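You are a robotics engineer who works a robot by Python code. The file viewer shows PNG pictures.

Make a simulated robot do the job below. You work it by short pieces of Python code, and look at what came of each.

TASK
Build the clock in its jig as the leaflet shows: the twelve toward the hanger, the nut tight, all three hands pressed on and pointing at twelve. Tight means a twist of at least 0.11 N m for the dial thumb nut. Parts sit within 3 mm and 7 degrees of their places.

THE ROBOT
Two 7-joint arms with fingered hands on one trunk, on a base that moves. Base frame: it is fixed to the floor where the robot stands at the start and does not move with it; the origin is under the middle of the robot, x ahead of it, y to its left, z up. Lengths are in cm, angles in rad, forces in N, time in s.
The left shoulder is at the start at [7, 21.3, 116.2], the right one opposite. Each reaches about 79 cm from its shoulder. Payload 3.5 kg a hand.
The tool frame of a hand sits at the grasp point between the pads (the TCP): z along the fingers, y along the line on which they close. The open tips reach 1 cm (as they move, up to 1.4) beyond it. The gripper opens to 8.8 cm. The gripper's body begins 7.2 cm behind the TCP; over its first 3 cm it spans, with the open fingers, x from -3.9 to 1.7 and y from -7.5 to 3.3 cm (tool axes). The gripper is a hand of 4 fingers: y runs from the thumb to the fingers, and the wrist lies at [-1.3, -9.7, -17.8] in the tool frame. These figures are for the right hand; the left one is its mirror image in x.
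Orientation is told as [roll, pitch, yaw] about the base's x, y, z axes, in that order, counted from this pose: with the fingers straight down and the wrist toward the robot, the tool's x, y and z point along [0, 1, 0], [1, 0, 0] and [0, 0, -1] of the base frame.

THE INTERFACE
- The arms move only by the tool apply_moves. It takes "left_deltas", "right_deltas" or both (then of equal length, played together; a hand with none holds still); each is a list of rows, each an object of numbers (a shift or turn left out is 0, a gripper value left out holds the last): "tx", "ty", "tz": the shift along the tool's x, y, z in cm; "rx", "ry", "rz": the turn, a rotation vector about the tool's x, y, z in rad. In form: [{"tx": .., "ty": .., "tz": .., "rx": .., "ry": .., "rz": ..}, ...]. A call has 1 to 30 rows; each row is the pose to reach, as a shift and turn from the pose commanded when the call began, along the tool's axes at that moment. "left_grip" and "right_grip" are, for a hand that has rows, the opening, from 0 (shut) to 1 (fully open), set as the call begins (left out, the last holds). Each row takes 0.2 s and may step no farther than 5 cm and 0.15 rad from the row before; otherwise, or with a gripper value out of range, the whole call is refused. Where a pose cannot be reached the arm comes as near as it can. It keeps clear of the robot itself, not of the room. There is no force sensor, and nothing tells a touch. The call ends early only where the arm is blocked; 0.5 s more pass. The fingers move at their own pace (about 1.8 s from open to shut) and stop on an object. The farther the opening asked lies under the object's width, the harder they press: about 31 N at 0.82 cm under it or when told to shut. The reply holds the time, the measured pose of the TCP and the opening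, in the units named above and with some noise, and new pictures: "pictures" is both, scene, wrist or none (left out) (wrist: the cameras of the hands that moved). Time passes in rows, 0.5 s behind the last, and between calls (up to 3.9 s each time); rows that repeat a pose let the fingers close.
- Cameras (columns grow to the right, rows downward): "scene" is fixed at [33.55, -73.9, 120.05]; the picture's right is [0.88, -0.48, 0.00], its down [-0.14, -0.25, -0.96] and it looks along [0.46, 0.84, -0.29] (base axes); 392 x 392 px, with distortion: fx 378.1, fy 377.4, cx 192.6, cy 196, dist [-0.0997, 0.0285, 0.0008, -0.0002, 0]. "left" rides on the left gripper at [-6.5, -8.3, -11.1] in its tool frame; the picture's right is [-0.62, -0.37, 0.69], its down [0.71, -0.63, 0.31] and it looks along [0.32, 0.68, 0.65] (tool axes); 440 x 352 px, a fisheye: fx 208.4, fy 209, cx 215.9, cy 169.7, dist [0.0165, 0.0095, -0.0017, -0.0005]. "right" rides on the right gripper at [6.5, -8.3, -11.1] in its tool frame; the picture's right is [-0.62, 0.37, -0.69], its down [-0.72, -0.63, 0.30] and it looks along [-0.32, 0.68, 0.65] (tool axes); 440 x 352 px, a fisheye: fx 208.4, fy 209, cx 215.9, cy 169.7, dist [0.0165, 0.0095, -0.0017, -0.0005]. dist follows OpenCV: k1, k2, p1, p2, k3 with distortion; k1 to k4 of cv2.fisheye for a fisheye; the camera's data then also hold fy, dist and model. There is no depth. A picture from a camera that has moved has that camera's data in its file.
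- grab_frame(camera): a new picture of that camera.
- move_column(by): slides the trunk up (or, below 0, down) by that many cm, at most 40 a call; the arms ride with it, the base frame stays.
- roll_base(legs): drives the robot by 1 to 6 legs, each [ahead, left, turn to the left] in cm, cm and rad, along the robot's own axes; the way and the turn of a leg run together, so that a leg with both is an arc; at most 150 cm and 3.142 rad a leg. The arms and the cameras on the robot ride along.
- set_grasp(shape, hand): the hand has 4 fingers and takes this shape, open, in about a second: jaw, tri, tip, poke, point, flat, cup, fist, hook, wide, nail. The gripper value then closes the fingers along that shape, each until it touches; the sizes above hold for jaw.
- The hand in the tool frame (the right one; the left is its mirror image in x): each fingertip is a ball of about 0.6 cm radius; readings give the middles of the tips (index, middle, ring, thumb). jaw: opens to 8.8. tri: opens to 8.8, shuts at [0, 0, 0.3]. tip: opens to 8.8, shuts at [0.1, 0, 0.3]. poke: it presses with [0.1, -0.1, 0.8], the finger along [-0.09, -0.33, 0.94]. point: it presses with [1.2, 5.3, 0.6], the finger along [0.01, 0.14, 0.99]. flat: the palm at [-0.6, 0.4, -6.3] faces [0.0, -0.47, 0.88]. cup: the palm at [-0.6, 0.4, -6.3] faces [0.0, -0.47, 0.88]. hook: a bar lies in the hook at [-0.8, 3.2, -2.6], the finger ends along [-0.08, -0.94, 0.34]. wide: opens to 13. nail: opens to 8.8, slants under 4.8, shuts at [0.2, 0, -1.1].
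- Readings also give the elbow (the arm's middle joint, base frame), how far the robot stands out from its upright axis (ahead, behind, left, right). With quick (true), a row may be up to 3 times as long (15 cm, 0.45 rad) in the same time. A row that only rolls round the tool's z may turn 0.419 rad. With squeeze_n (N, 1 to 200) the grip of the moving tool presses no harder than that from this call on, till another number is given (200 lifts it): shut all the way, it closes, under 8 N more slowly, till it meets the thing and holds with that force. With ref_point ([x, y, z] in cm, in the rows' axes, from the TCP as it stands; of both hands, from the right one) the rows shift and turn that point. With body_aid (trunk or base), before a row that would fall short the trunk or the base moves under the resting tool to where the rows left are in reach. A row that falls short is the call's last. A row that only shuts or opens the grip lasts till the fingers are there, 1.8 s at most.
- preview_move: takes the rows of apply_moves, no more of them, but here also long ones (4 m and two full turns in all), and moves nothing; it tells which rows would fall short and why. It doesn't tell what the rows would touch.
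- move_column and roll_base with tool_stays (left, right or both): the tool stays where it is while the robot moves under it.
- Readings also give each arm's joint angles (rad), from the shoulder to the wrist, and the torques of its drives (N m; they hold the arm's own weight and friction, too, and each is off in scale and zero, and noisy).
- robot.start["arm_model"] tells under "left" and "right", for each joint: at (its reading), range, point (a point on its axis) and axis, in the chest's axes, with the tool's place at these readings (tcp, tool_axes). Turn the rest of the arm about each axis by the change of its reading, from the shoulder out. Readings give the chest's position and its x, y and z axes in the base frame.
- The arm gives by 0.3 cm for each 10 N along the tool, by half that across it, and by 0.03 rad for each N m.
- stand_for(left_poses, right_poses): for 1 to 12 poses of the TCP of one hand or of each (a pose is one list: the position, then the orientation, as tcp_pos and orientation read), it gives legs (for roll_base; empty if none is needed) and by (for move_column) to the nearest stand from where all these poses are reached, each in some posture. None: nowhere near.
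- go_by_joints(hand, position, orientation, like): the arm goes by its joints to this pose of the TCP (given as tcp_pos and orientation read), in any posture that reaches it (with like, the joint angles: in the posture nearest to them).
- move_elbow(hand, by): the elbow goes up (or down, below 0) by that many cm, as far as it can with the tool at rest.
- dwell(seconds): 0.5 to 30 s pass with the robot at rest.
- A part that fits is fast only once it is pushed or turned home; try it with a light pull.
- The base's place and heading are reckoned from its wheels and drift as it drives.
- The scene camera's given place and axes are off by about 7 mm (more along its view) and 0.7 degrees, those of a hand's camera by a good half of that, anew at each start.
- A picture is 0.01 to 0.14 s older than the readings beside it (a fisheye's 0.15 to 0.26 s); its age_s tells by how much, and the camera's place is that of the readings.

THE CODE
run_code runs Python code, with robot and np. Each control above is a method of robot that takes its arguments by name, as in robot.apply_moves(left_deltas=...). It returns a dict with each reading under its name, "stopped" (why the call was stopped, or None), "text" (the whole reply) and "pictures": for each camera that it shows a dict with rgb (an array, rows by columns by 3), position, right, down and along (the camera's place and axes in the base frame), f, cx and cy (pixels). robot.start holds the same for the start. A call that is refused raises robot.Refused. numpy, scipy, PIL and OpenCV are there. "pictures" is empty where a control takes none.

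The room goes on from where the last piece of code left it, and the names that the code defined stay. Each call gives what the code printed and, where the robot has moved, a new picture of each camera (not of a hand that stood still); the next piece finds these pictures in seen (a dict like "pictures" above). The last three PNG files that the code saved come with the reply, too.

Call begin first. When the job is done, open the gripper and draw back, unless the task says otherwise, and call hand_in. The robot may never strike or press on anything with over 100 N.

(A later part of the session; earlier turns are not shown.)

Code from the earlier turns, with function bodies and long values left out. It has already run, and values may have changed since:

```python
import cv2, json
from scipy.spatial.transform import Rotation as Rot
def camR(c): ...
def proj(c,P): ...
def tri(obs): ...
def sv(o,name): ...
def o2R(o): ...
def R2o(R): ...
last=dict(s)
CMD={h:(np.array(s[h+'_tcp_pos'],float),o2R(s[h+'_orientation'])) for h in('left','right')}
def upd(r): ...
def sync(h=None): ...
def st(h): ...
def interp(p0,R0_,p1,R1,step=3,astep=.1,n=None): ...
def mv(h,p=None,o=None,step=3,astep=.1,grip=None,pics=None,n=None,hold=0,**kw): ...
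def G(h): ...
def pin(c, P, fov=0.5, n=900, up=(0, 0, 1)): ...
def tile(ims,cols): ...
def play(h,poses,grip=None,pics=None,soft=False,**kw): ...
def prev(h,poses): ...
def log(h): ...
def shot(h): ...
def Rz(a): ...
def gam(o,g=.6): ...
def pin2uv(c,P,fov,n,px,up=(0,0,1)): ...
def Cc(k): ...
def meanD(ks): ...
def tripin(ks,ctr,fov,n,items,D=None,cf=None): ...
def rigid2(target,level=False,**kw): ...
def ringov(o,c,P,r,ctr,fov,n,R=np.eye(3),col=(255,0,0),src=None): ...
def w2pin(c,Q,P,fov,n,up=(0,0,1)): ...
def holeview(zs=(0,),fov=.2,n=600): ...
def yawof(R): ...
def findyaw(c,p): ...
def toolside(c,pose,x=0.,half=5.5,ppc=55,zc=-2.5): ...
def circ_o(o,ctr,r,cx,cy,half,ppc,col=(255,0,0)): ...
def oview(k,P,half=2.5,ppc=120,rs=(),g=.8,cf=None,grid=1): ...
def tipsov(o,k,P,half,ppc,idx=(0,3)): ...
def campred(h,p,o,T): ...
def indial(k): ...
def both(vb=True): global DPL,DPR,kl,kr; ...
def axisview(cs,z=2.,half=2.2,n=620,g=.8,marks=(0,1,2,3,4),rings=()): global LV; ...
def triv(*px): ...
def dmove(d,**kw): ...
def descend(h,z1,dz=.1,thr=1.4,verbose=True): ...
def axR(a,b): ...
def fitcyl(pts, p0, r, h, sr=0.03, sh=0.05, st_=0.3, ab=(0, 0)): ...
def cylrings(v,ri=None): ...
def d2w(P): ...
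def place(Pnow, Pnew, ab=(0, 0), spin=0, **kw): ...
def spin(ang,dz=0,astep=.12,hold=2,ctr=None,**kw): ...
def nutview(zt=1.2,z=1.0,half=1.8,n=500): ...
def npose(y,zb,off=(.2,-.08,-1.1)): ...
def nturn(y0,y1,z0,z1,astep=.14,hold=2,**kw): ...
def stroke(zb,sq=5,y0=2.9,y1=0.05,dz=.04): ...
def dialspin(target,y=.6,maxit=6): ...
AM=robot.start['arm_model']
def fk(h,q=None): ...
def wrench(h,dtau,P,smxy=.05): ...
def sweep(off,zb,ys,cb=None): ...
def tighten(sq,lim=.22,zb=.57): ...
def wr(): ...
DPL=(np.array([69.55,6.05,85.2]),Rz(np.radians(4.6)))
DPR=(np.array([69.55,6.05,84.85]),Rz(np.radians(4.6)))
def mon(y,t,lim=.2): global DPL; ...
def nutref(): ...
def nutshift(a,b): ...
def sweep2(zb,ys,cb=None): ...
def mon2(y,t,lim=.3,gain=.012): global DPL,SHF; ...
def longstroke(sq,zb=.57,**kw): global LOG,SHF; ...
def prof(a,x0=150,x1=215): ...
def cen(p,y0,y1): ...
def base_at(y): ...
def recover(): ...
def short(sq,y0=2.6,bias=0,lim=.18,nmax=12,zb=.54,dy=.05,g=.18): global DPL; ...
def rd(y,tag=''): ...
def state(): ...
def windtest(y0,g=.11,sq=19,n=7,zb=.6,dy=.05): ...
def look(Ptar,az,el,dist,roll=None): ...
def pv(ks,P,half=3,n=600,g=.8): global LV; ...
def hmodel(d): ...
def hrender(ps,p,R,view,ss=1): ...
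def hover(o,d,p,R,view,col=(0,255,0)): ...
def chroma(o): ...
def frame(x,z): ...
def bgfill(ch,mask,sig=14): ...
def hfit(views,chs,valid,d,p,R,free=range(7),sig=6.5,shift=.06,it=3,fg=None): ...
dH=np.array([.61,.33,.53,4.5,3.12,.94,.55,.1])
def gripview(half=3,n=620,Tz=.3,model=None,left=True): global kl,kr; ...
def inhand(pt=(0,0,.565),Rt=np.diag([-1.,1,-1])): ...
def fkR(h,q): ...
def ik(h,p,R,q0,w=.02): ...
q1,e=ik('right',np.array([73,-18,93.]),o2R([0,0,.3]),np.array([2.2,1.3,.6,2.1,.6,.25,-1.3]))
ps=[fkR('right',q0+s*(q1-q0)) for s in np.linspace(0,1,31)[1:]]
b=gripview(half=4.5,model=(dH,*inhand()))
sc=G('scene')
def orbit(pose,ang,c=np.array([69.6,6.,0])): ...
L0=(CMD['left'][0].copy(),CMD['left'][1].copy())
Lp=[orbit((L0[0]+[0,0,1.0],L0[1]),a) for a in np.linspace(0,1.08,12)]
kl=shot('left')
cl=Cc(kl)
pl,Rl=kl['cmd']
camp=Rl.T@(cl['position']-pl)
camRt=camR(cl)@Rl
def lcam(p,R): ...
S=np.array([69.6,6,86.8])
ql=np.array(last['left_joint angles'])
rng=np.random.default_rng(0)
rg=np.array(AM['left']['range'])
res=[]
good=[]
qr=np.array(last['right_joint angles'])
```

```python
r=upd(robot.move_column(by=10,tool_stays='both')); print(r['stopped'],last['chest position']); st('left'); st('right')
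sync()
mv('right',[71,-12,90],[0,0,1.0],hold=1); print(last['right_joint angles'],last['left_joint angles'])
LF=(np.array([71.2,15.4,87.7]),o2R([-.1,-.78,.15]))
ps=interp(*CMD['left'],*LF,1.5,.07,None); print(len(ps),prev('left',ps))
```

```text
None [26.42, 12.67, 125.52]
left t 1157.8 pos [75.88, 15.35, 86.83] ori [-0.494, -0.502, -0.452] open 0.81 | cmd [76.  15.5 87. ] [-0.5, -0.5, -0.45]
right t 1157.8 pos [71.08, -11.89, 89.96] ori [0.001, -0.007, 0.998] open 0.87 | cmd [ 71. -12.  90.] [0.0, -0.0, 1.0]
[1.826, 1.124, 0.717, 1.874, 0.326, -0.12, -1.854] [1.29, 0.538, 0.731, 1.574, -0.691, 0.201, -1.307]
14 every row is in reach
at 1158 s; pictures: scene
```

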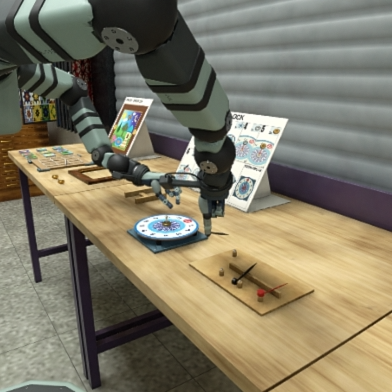

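```python
mv('left',[75,16,88.5],[-.45,-.55,-.35],step=1.5,astep=.07)
mv('left',*LF,step=1.5,astep=.07,hold=3); st('left'); print(last['left_joint angles'],last['left_elbow'])
mv('right',[70,-4,90.3],[0,0,1.85],step=1.5,astep=.09)
mv('right',[69.6,5.9,90.3],[0,0,1.85],step=1.5,hold=4); print(last['right_joint angles']); log('right')
cs=both()
sv(axisview(cs,z=3.5,half=3.2,n=800),'a.png'); sv(kl['rgb'],'b.png')
```

```text
left t 1162.7 pos [71.15, 15.54, 87.65] ori [-0.094, -0.775, 0.144] open 0.81 | cmd [71.2 15.4 87.7] [-0.1, -0.78, 0.15]
[0.267, 0.19, 1.66, 1.609, -1.466, 0.419, -2.92] [40.53, 37.04, 96.98]
[1.765, 0.499, 0.791, 1.676, 0.323, -0.48, -2.089]
[69.6  5.9 90.3] [ 0.02 -0.14  0.01] [-0.002, 0.005, -0.0] tq [17.88, -0.31, 3.78, -1.01, -0.54, -0.33, -0.06] ftz [ 0.31 -4.88 -5.48  0.31] op 0.65
n 23 med px 0.033 pos [69.46  5.77 84.99] rpy [-0.31 -0.32  3.87]
n 26 med px 0.039 pos [69.49  6.07 84.75] rpy [-0.1  -0.31  3.86]
at 1167 s; pictures: scene, right, left, a.png, b.png
```

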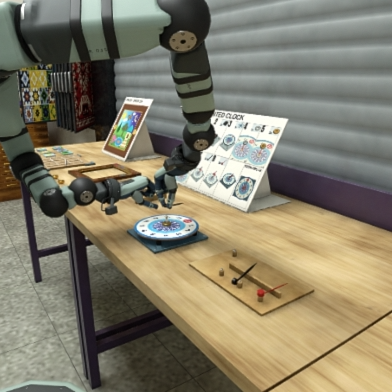

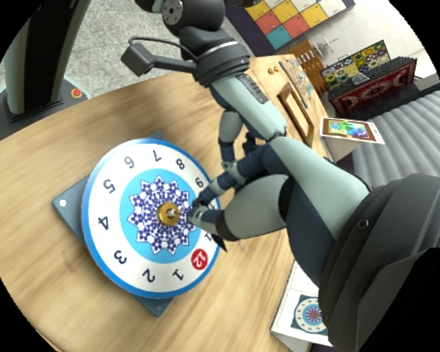

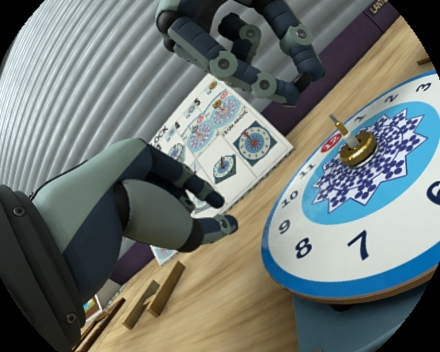

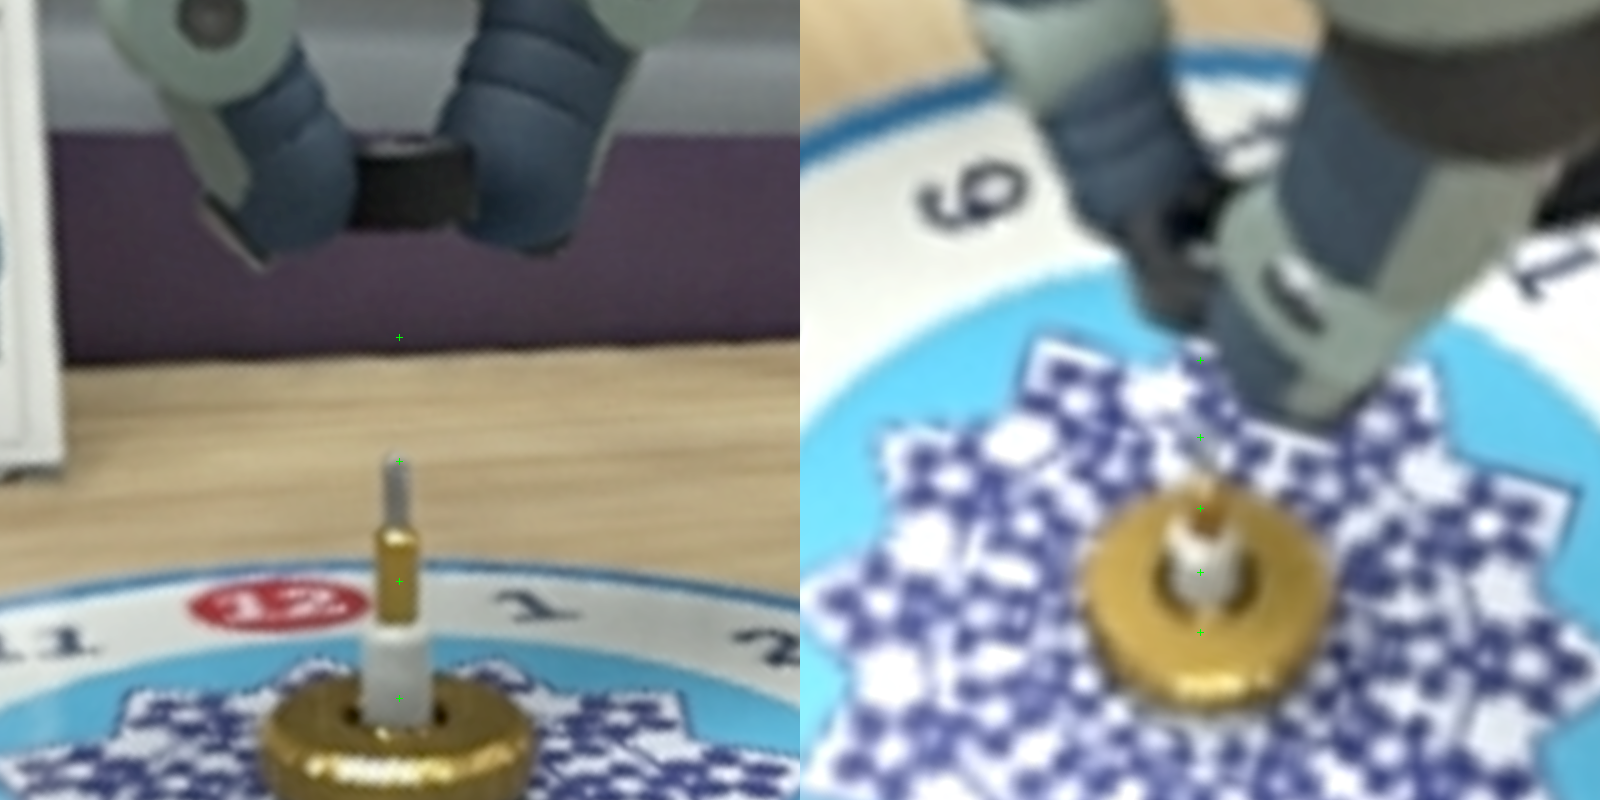

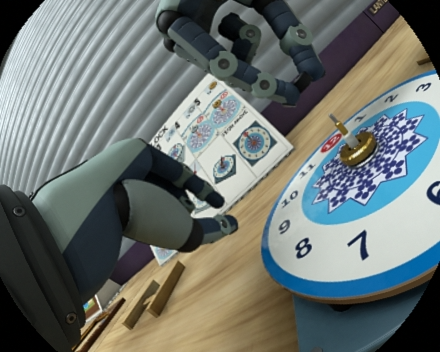

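```python
def dcam(k): return indial(k)
def tool_in_dial():
    p,R=CMD['right']; return DPR[1].T@(p-DPR[0]),DPR[1].T@R
obs=[]
def snap():
    cs=both(vb=False); obs.append((cs,tool_in_dial(),np.array(last['right_fingertips'])[[0,3]],last['right_opening'])); print(obs[-1][1][0],obs[-1][2].tolist(),obs[-1][3]); return cs
snap()
for y in (2.5,1.2):
    mv('right',None,[0,0,y],astep=.1,hold=4); snap()
ims=[]
for j in (0,1):
    for cs,T,_,_ in obs:
        P=np.array([.8,0,5.]); c=cs[j]; fov=2*np.arctan(3.6/np.linalg.norm(P-c['position'])); ims.append(np.ascontiguousarray(gam(pin(c,P,fov,660),.6)))
sv(tile(ims,3),'a.png')
```

```text
[ 0.13 -0.18  5.55] [[0.02, 1.14, 0.31], [0.0, -0.87, 0.31]] 0.65
[ 0.19 -0.11  5.5 ] [[0.02, 1.14, 0.31], [0.0, -0.87, 0.31]] 0.65
[ 0.07 -0.2   5.43] [[-0.02, 1.03, 0.27], [0.05, -0.9, 0.27]] 0.74
at 1174 s; pictures: scene, right, a.png
```

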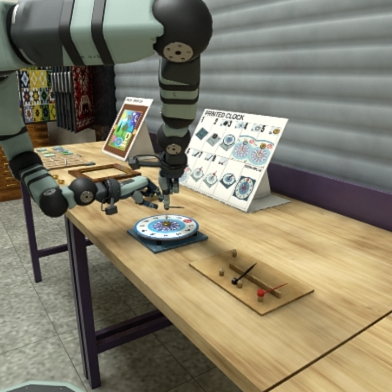

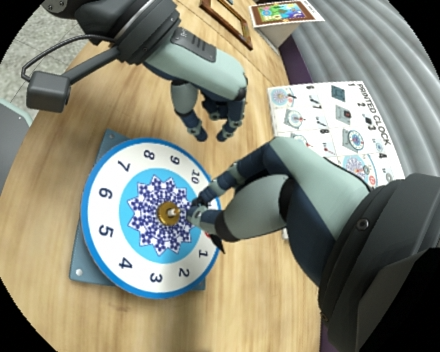

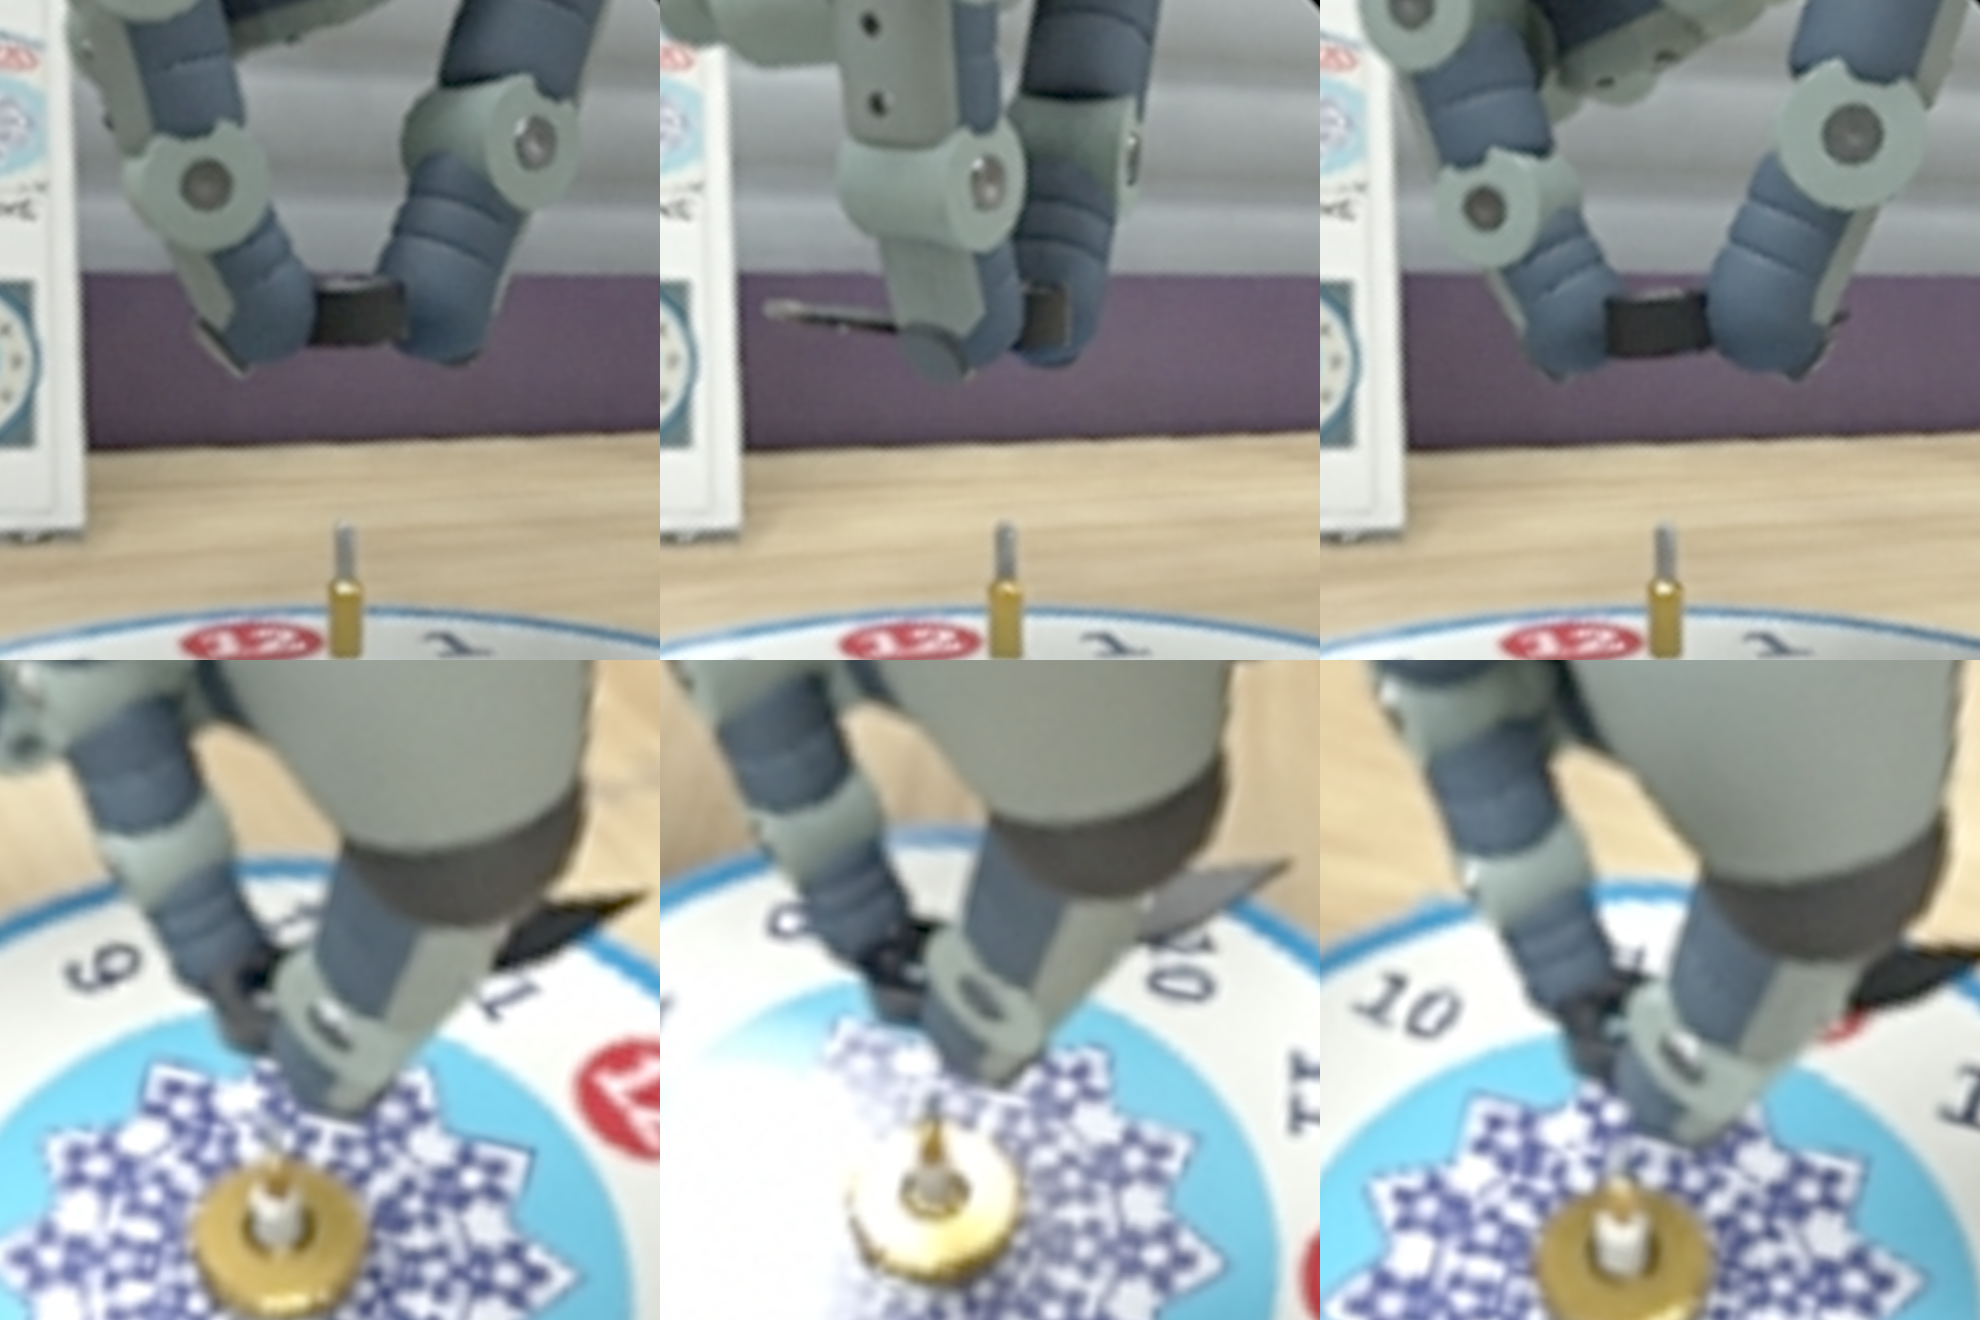

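```python
VW=[]
for j in (0,1):
    for cs,T,_,_ in obs:
        P=np.array([.8,0,5.]); c=cs[j]; fov=2*np.arctan(3.6/np.linalg.norm(P-c['position'])); VW.append(((c,P,fov,660),T))
def toW(T,pi,Ri): return T[0]+T[1]@pi,T[1]@Ri
def cam_in_tool(c,T):
    c=dict(c); c['position']=T[1].T@(c['position']-T[0])
    for a in ('right','down','along'): c[a]=T[1].T@c[a]
    return c
def tri_tool(lst):
    return tri([(cam_in_tool(VW[i][0][0],VW[i][1]),pin2uv(*VW[i][0],u)) for i,u in lst])
tip,e=tri_tool([(1,(103,308)),(3,(648,238)),(4,(632,200))]); print(tip,e)
def showfit(d,pi,Ri,half=1.6,n=620,idx=None):
    ims=[]
    for i,(vw,T) in enumerate(VW):
        if idx is not None and i not in idx: continue
        p,R=toW(T,pi,Ri); c=vw[0]; P=p+R[:,2]*.25; fov=2*np.arctan(half/np.linalg.norm(P-c['position']))
        ims.append(hover(np.ascontiguousarray(gam(pin(c,P,fov,n),.55)),d,p,R,(c,P,fov,n)))
    return ims
pi=np.array([0.05,0.,.6]); Ri=frame(tip-pi,[0,0,-1]); 
x=(tip-pi)/np.linalg.norm(tip-pi); z=np.array([0,0,-1.]); z-=x*(x@z); Ri=frame(x,z); print(np.linalg.norm(tip-pi),Ri)
sv(tile(showfit(dH,pi,Ri),3),'a.png')
```

```text
[-4.29 -1.31  0.29] [0.5, 0.7, 0.3]
4.549866602782964 [[-0.95 -0.29  0.07]
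 [-0.29  0.96  0.02]
 [-0.07  0.   -1.  ]]
at 1174 s; pictures: a.png
```

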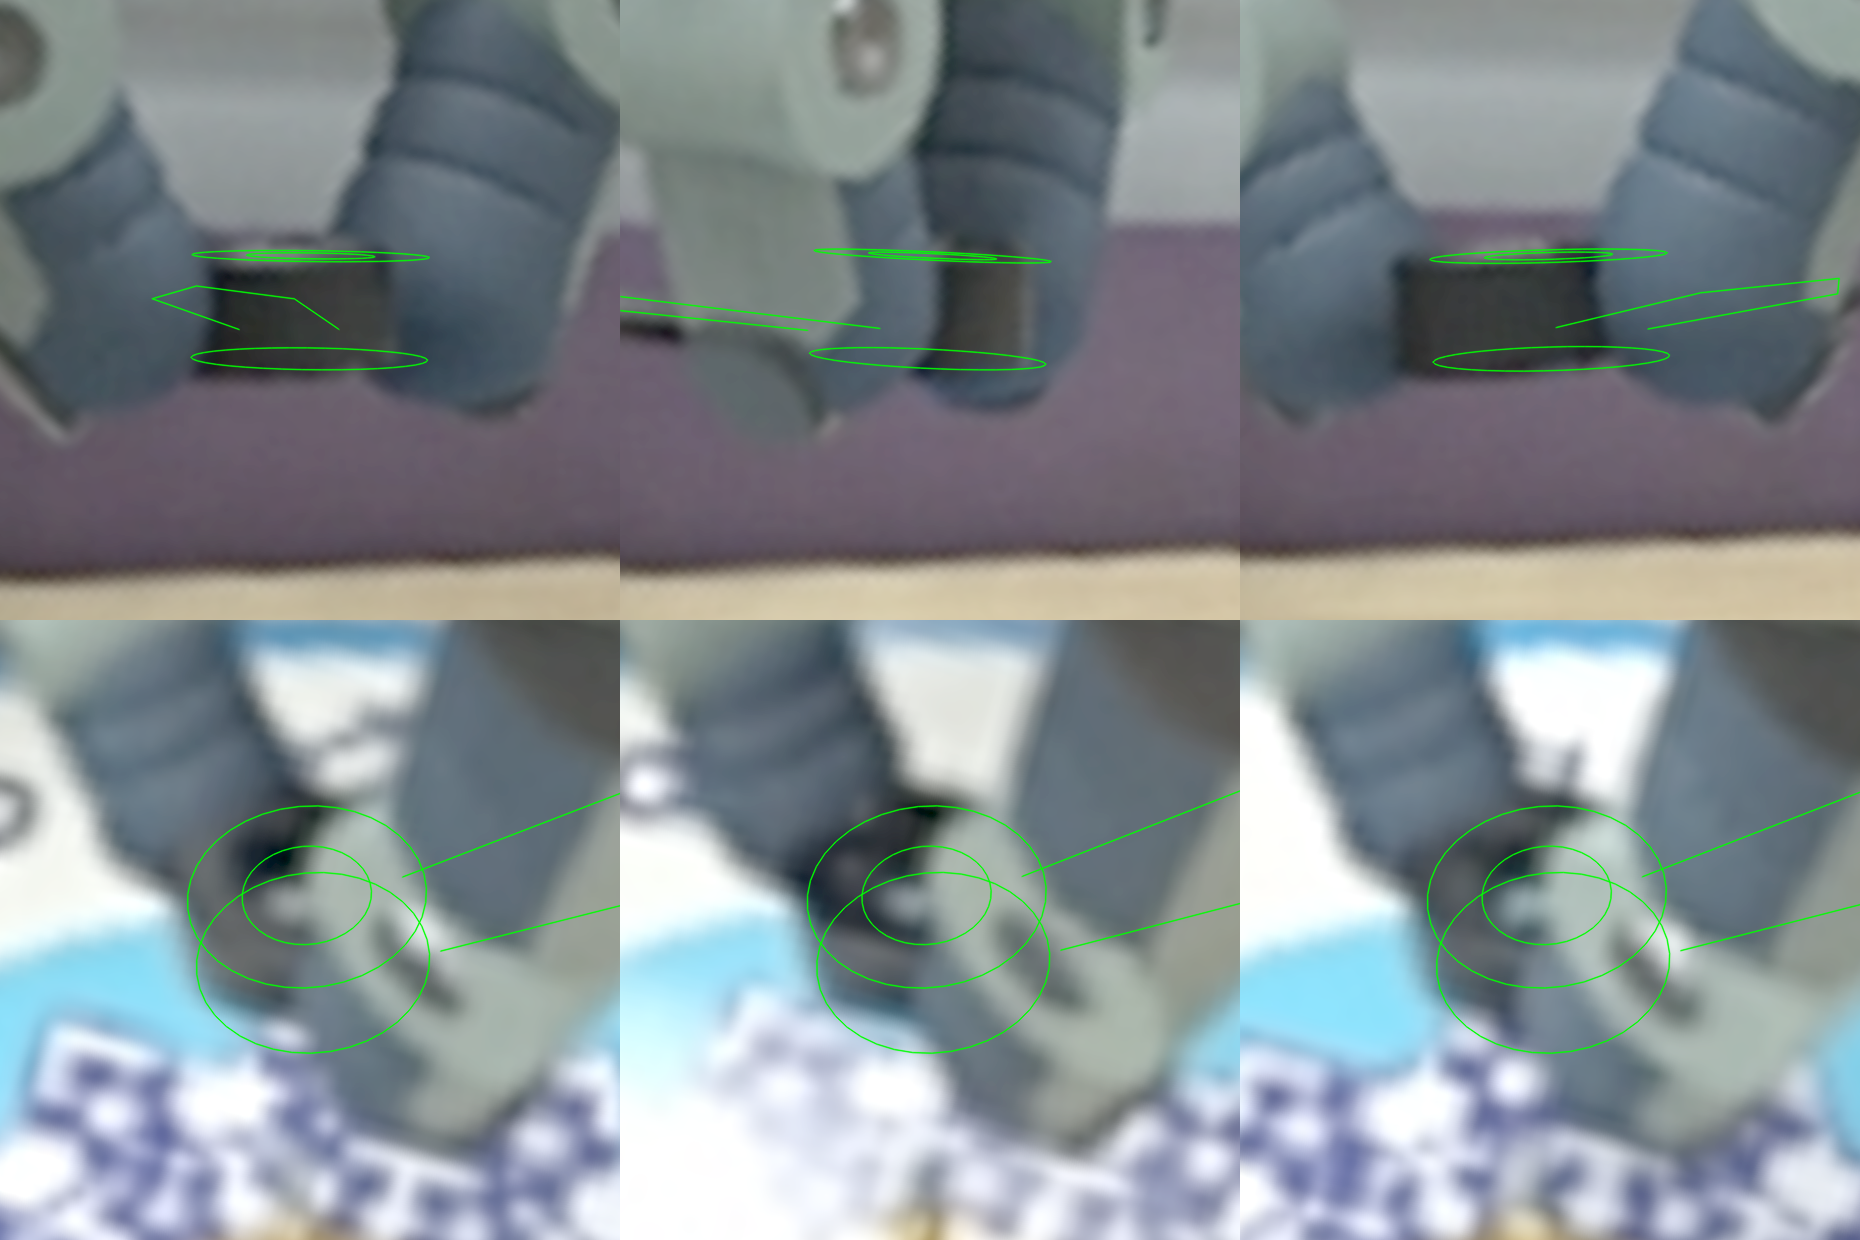

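```python
dH=np.array([.6,.32,.6,4.5,3.12,.94,.55,.12])
pi=np.array([.08,.2,.64]); x=np.array([-4.22,-1.28,.34])-pi; x/=np.linalg.norm(x); z=np.array([0,0,-1.]); Ri=frame(x,z-x*(x@z))@Rot.from_rotvec([-.04,0,0]).as_matrix()
SH=np.array([.04,.015,0])
def putpart(P,head=0.,Rp=None,**kw):
    # part origin to P (dial frame), level, blade at heading head
    Rw=DPR[1]@(Rz(head) if Rp is None else Rp)@Ri.T
    return mv('right',d2w(P)-Rw@pi,Rw,**kw)
def partviews(d,half=1.8,n=640,dz=0.,wide=True,g=.6,ov=True):
    global cs,LV
    cs=both(vb=False); p,R=toW(tool_in_dial(),pi,Ri); print('model: hub',p,'head',np.degrees(np.arctan2(R[1,0],R[0,0])).round(1),'axis',R[:,2],'op',last['right_opening'],'dial',DPL[0],np.degrees(Rot.from_matrix(DPL[1]).as_euler('xyz')))
    ims=[];LV=[]
    for c,P,hf in [(cs[0],p+[0,0,dz],half),(cs[1],p+[0,0,dz],half)]+([(cs[1],p+[3,0,0],4.5)] if wide else []):
        fov=2*np.arctan(hf/np.linalg.norm(P-c['position'])); o=np.ascontiguousarray(gam(pin(c,P,fov,n),g)); vw=(c,P,fov,n); LV.append(vw)
        if ov:
            hover(o,d,p,R,vw)
            for m in (1.5,2.33,3.05):
                u=w2pin(c,SH+[0,0,m],P,fov,n); cv2.drawMarker(o,(int(round(u[0])),int(round(u[1]))),(255,0,0),cv2.MARKER_CROSS,7,1)
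        ims.append(o)
    return ims
putpart(SH+[0,0,4.6],astep=.1); putpart(SH+[0,0,3.5],step=.5,hold=4); st('right')
sv(tile(partviews(dH),3),'a.png')
```

```text
right t 1177.5 pos [69.54, 5.74, 89.14] ori [0.05, -0.053, 1.971] open 0.92 | cmd [69.75  5.93 88.99] [0.05, -0.056, 1.967]
model: hub [0.04 0.1  3.5 ] head 0.1 axis [0. 0. 1.] op 0.92 dial [69.46  5.74 85.  ] [-0.31 -0.31  3.87]
at 1178 s; pictures: scene, right, a.png
```

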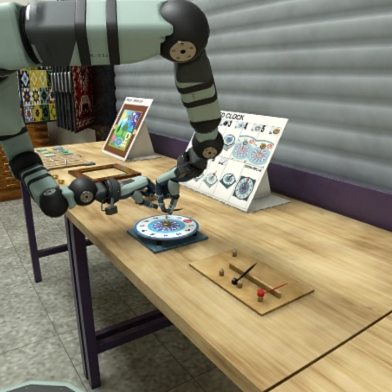

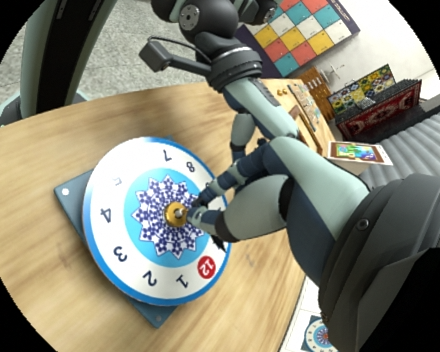

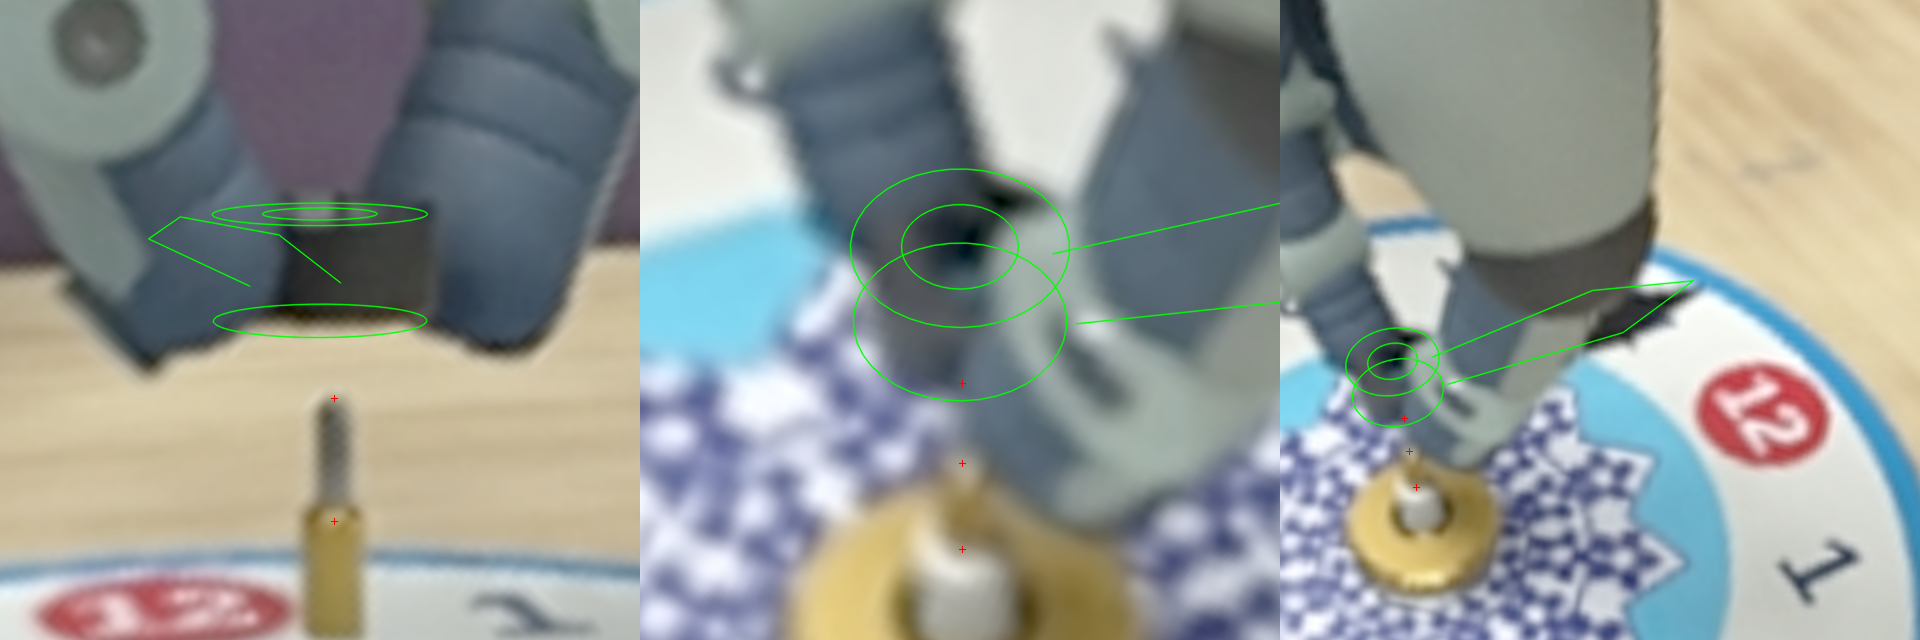

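```python
def fixpi(dd):
    global pi
    pi=pi+tool_in_dial()[1].T@np.array(dd,float)
fixpi([.1,-.06,.06])
putpart(SH+[0,0,3.3],hold=2); log('right')
putpart(SH+[0,0,2.6],step=.2,hold=3); log('right')
a=partviews(dH,wide=False)
putpart(SH+[0,0,1.8],step=.15,hold=3); log('right')
b=partviews(dH,wide=False)
sv(tile(a+b,2),'a.png')
```

```text
[69.65  5.9  88.73] [-0.11 -0.14  0.06] [-0.006, -0.002, 0.002] tq [18.35, -0.83, 3.48, -1.61, -0.56, -0.53, -0.06] ftz [ 0.32 -4.88 -5.48  0.25] op 0.92
[69.65  5.9  88.03] [-0.07 -0.04  0.06] [-0.006, -0.002, 0.002] tq [19.09, -0.35, 3.61, -1.18, -0.47, -0.43, -0.06] ftz [ 0.32 -4.88 -5.48  0.25] op 0.92
model: hub [ 0.09 -0.01  2.65] head 0.1 axis [-0.  0.  1.] op 0.92 dial [69.46  5.74 85.  ] [-0.31 -0.31  3.87]
[69.6   5.92 87.18] [-0.1  -0.12 -0.03] [-0.009, -0.004, 0.003] tq [18.94, -0.28, 3.62, -1.11, -0.48, -0.45, -0.05] ftz [ 0.32 -4.88 -5.48  0.25] op 0.93
model: hub [-0.03 -0.02  1.82] head 0.0 axis [0. 0. 1.] op 0.93 dial [69.46  5.76 84.99] [-0.3  -0.3   3.87]
at 1182 s; pictures: scene, right, a.png
```

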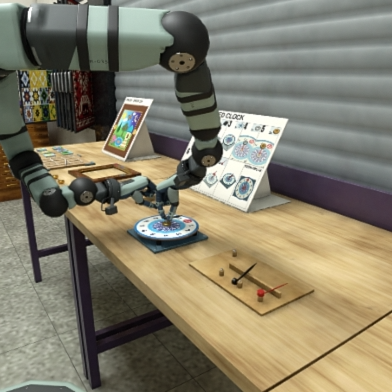

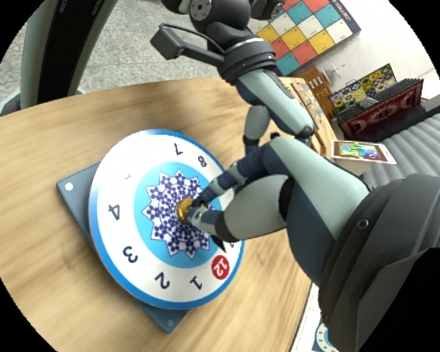

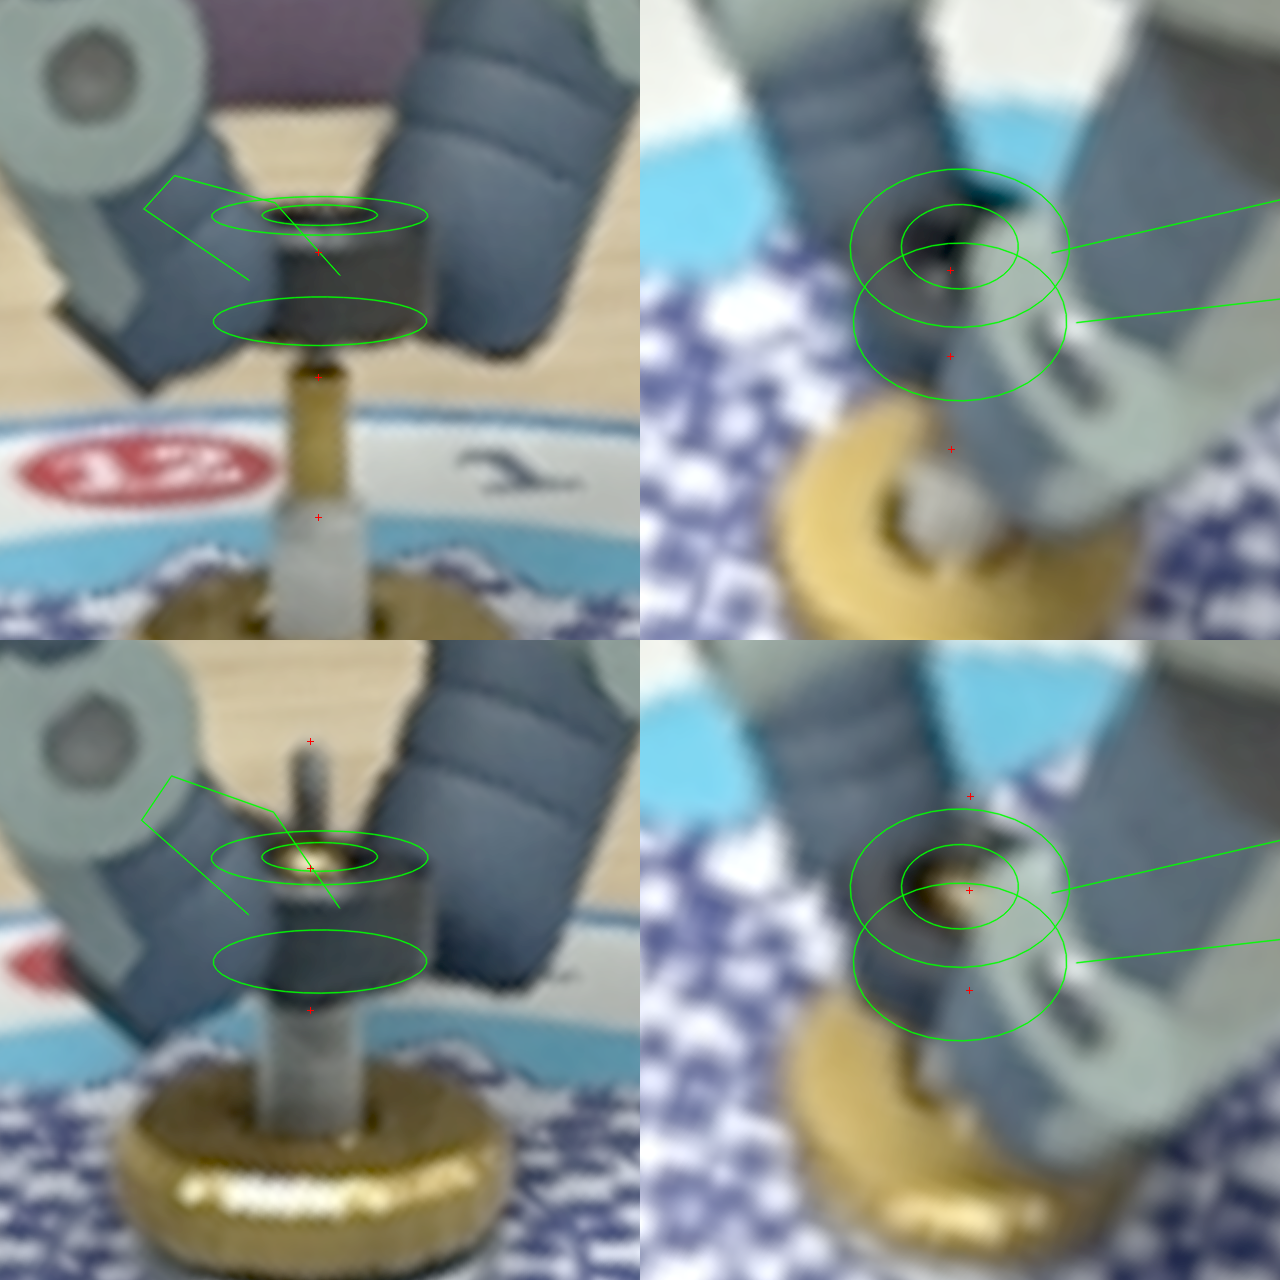

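```python
fixpi([0,-.04,-.07])
dmove([.05,.09,-.05],hold=4); log('right')
a=partviews(dH,wide=True)
sv(tile(a,3),'a.png')
```

```text
[69.65  6.01 87.13] [-0.06 -0.2   0.08] [-0.009, -0.004, 0.003] tq [18.96, -0.25, 3.53, -1.06, -0.48, -0.43, -0.04] ftz [ 0.32 -4.88 -5.48  0.25] op 0.93
model: hub [0.07 0.03 1.7 ] head 0.1 axis [-0.  0.  1.] op 0.93 dial [69.46  5.74 84.99] [-0.3  -0.3   3.87]
at 1183 s; pictures: scene, a.png
```

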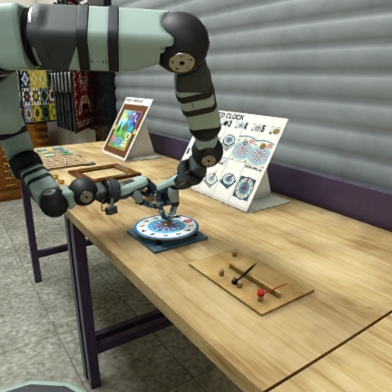

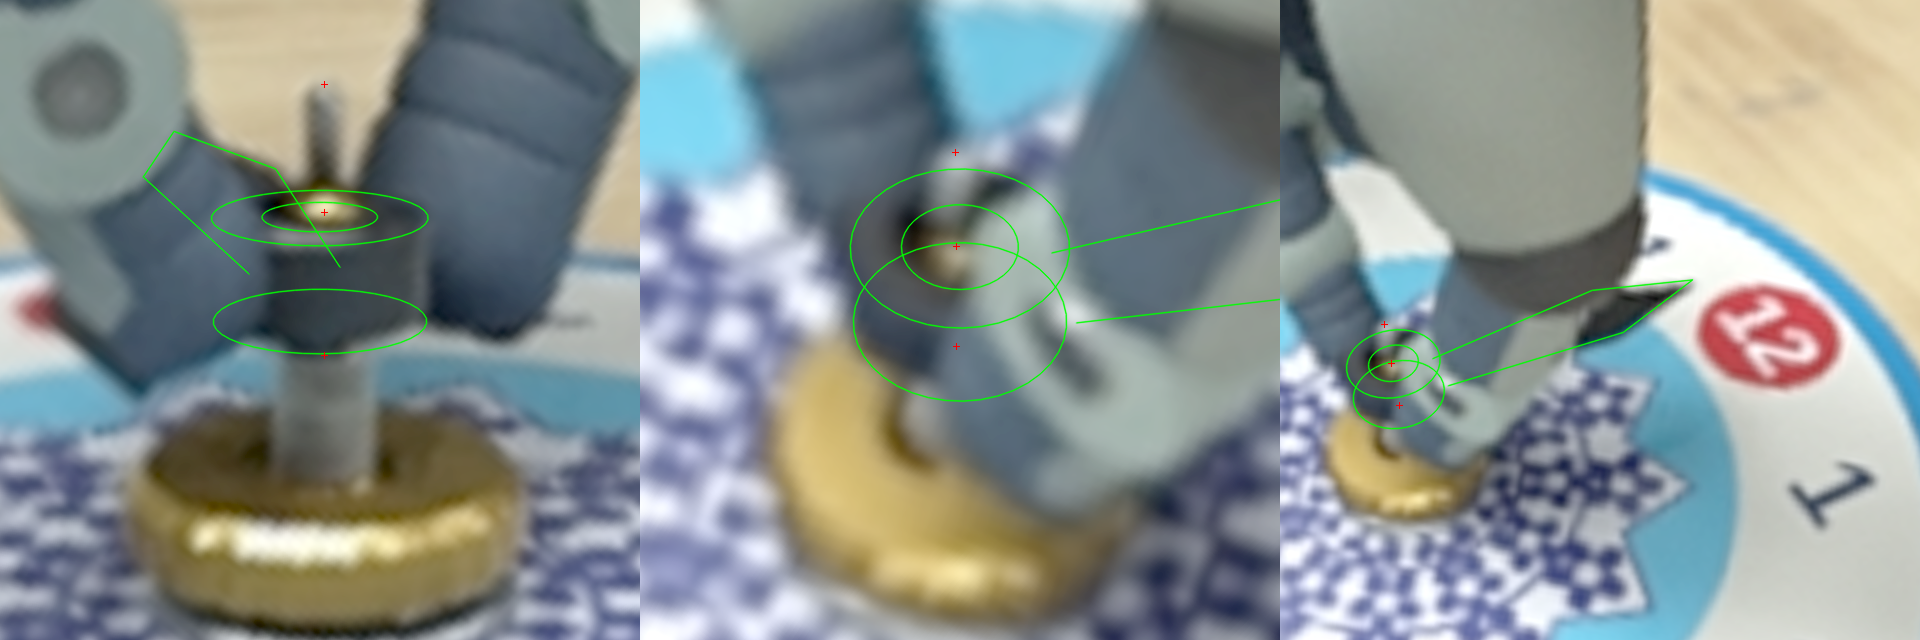

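```python
p,R=toW(tool_in_dial(),pi,Ri)
place(p,p+[-.015,-.015,0],spin=np.radians(.8),hold=1)
ims=[]
for i in range(5):
    dmove([0,0,-.1],hold=2); log('right')
    if i in (1,2,4): ims+=partviews(dH,wide=False)[:1]
sv(tile(ims,3),'a.png')
```

```text
[69.64  5.99 87.03] [-0.07 -0.26  0.01] [-0.007, 0.0, -0.0] tq [18.83, -0.54, 3.5, -1.04, -0.46, -0.39, -0.04] ftz [ 0.32 -4.88 -5.48  0.25] op 0.93
[69.64  5.99 86.93] [ 0.   -0.17 -0.05] [-0.007, -0.001, -0.002] tq [18.43, -0.73, 3.45, -1.48, -0.52, -0.52, -0.07] ftz [ 0.32 -4.88 -5.48  0.25] op 0.93
model: hub [ 0.06 -0.06  1.47] head 0.6 axis [0. 0. 1.] op 0.93 dial [69.45  5.74 84.99] [-0.3  -0.3   3.87]
[69.64  5.99 86.83] [-0.07 -0.3   0.03] [-0.007, -0.001, -0.002] tq [19.05, -0.45, 3.5, -1.01, -0.46, -0.42, -0.06] ftz [ 0.32 -4.88 -5.48  0.25] op 0.93
model: hub [ 0.08 -0.06  1.32] head 0.6 axis [0. 0. 1.] op 0.93 dial [69.46  5.74 84.99] [-0.3  -0.3   3.87]
[69.64  6.   86.73] [-0.12 -0.25 -0.06] [-0.007, -0.001, -0.002] tq [19.35, -0.83, 3.5, -1.32, -0.43, -0.62, -0.06] ftz [ 0.32 -4.88 -5.48  0.25] op 0.93
[69.64  6.   86.63] [ 0.11 -0.11 -0.01] [-0.007, -0.001, -0.002] tq [18.71, -0.54, 3.49, -1.01, -0.48, -0.4, -0.05] ftz [ 0.32 -4.88 -5.48  0.25] op 0.93
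model: hub [ 0.12 -0.03  1.11] head 0.5 axis [0. 0. 1.] op 0.93 dial [69.45  5.75 84.99] [-0.3  -0.31  3.89]
at 1187 s; pictures: scene, right, a.png
```

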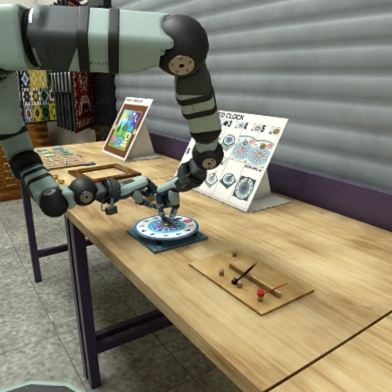

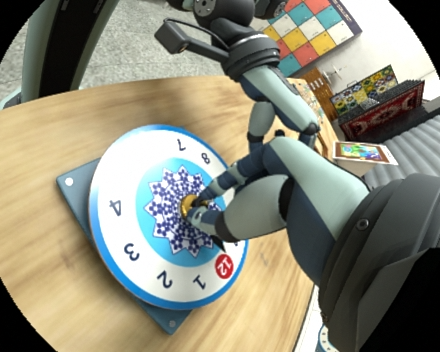

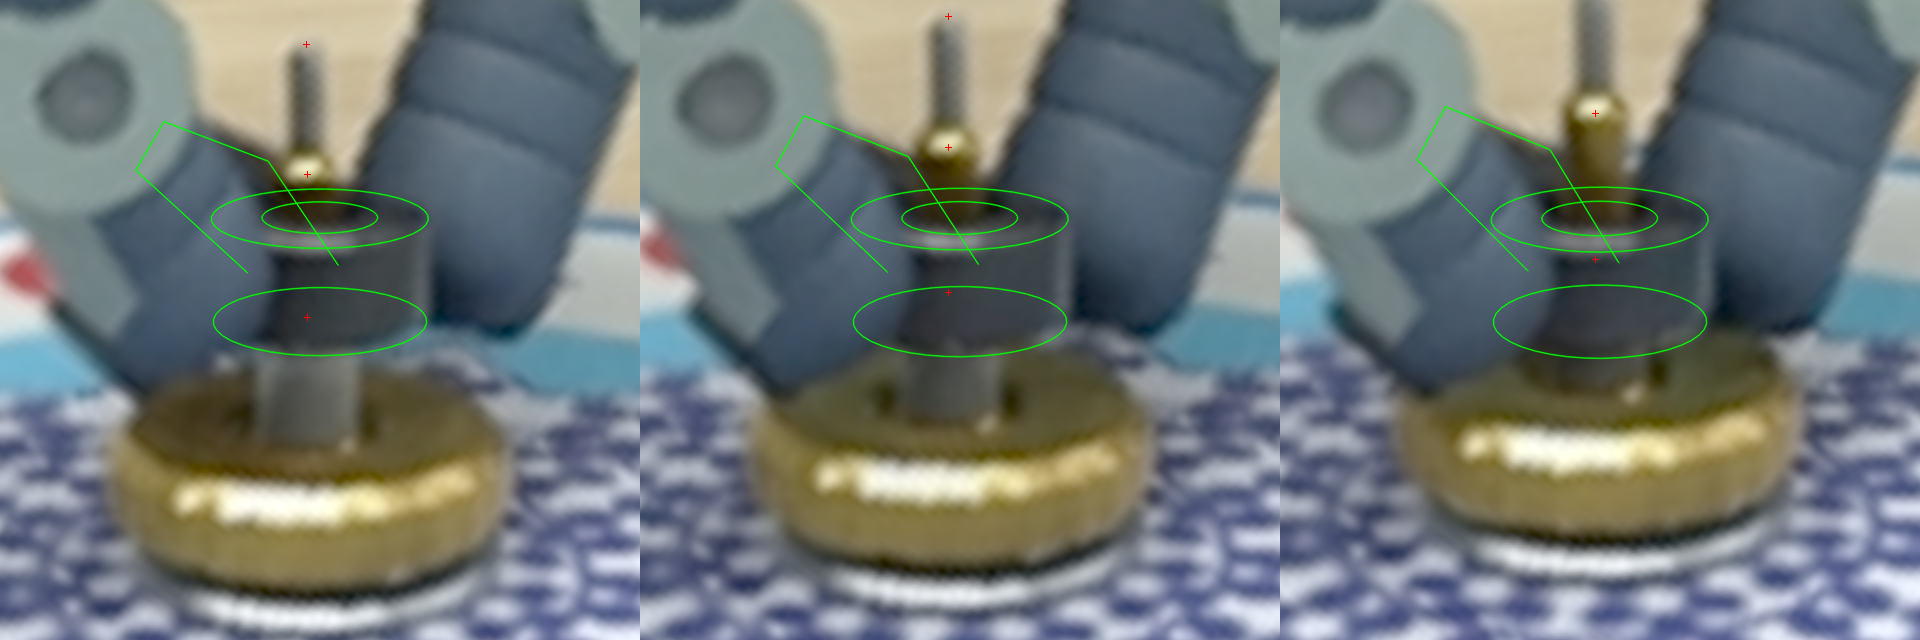

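```python
dmove([-.06,.04,0],hold=2); log('right')
ims=[]; t0=np.median([18.83,18.43,19.05,19.35,18.71])
for i in range(5):
    dmove([0,0,-.08],hold=2); log('right')
    ims+=partviews(dH,wide=False,ov=(i%2==0))[:1]
    if t0-last['right_joint torques'][0]>2: break
ims+=partviews(dH)[2:]
sv(tile(ims,3),'a.png')
```

```text
[69.57  6.03 86.63] [ 0.02 -0.14 -0.03] [-0.007, -0.001, -0.002] tq [19.1, -0.23, 3.55, -1.04, -0.51, -0.56, -0.04] ftz [ 0.32 -4.88 -5.48  0.25] op 0.93
[69.57  6.03 86.55] [ 0.05 -0.14  0.01] [-0.007, -0.001, -0.002] tq [18.75, -0.73, 3.35, -1.05, -0.42, -0.36, -0.05] ftz [ 0.32 -4.88 -5.48  0.25] op 0.93
model: hub [ 0.1  -0.02  1.09] head 0.5 axis [0. 0. 1.] op 0.93 dial [69.42  5.79 84.98] [-0.29 -0.31  3.88]
[69.57  6.03 86.47] [ 0.06 -0.26  0.12] [-0.006, -0.001, -0.003] tq [17.23, -0.85, 3.02, -0.54, -0.31, -0.22, -0.05] ftz [ 0.32 -4.88 -5.48  0.25] op 0.94
model: hub [0.09 0.   1.07] head 0.5 axis [0. 0. 1.] op 0.94 dial [69.43  5.81 84.97] [-0.3  -0.31  3.89]
[69.57  6.03 86.39] [ 0.06 -0.26  0.2 ] [-0.008, -0.003, -0.001] tq [17.06, -0.81, 2.9, -0.58, -0.33, -0.23, -0.07] ftz [ 0.32 -4.88 -5.48  0.25] op 0.94
model: hub [0.09 0.   1.07] head 0.5 axis [0. 0. 1.] op 0.94 dial [69.42  5.81 84.98] [-0.31 -0.32  3.88]
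[69.57  6.03 86.31] [ 0.07 -0.28  0.28] [-0.006, -0.003, 0.002] tq [16.16, -0.56, 2.53, -1.27, -0.16, 0.09, -0.1] ftz [ 0.32 -4.88 -5.48  0.25] op 0.95
model: hub [ 0.1  -0.01  1.07] head 0.6 axis [0. 0. 1.] op 0.95 dial [69.44  5.79 84.96] [-0.3  -0.31  3.9 ]
model: hub [ 0.1  -0.01  1.06] head 0.6 axis [0. 0. 1.] op 0.95 dial [69.44  5.79 84.96] [-0.29 -0.3   3.9 ]
at 1191 s; pictures: scene, a.png
```

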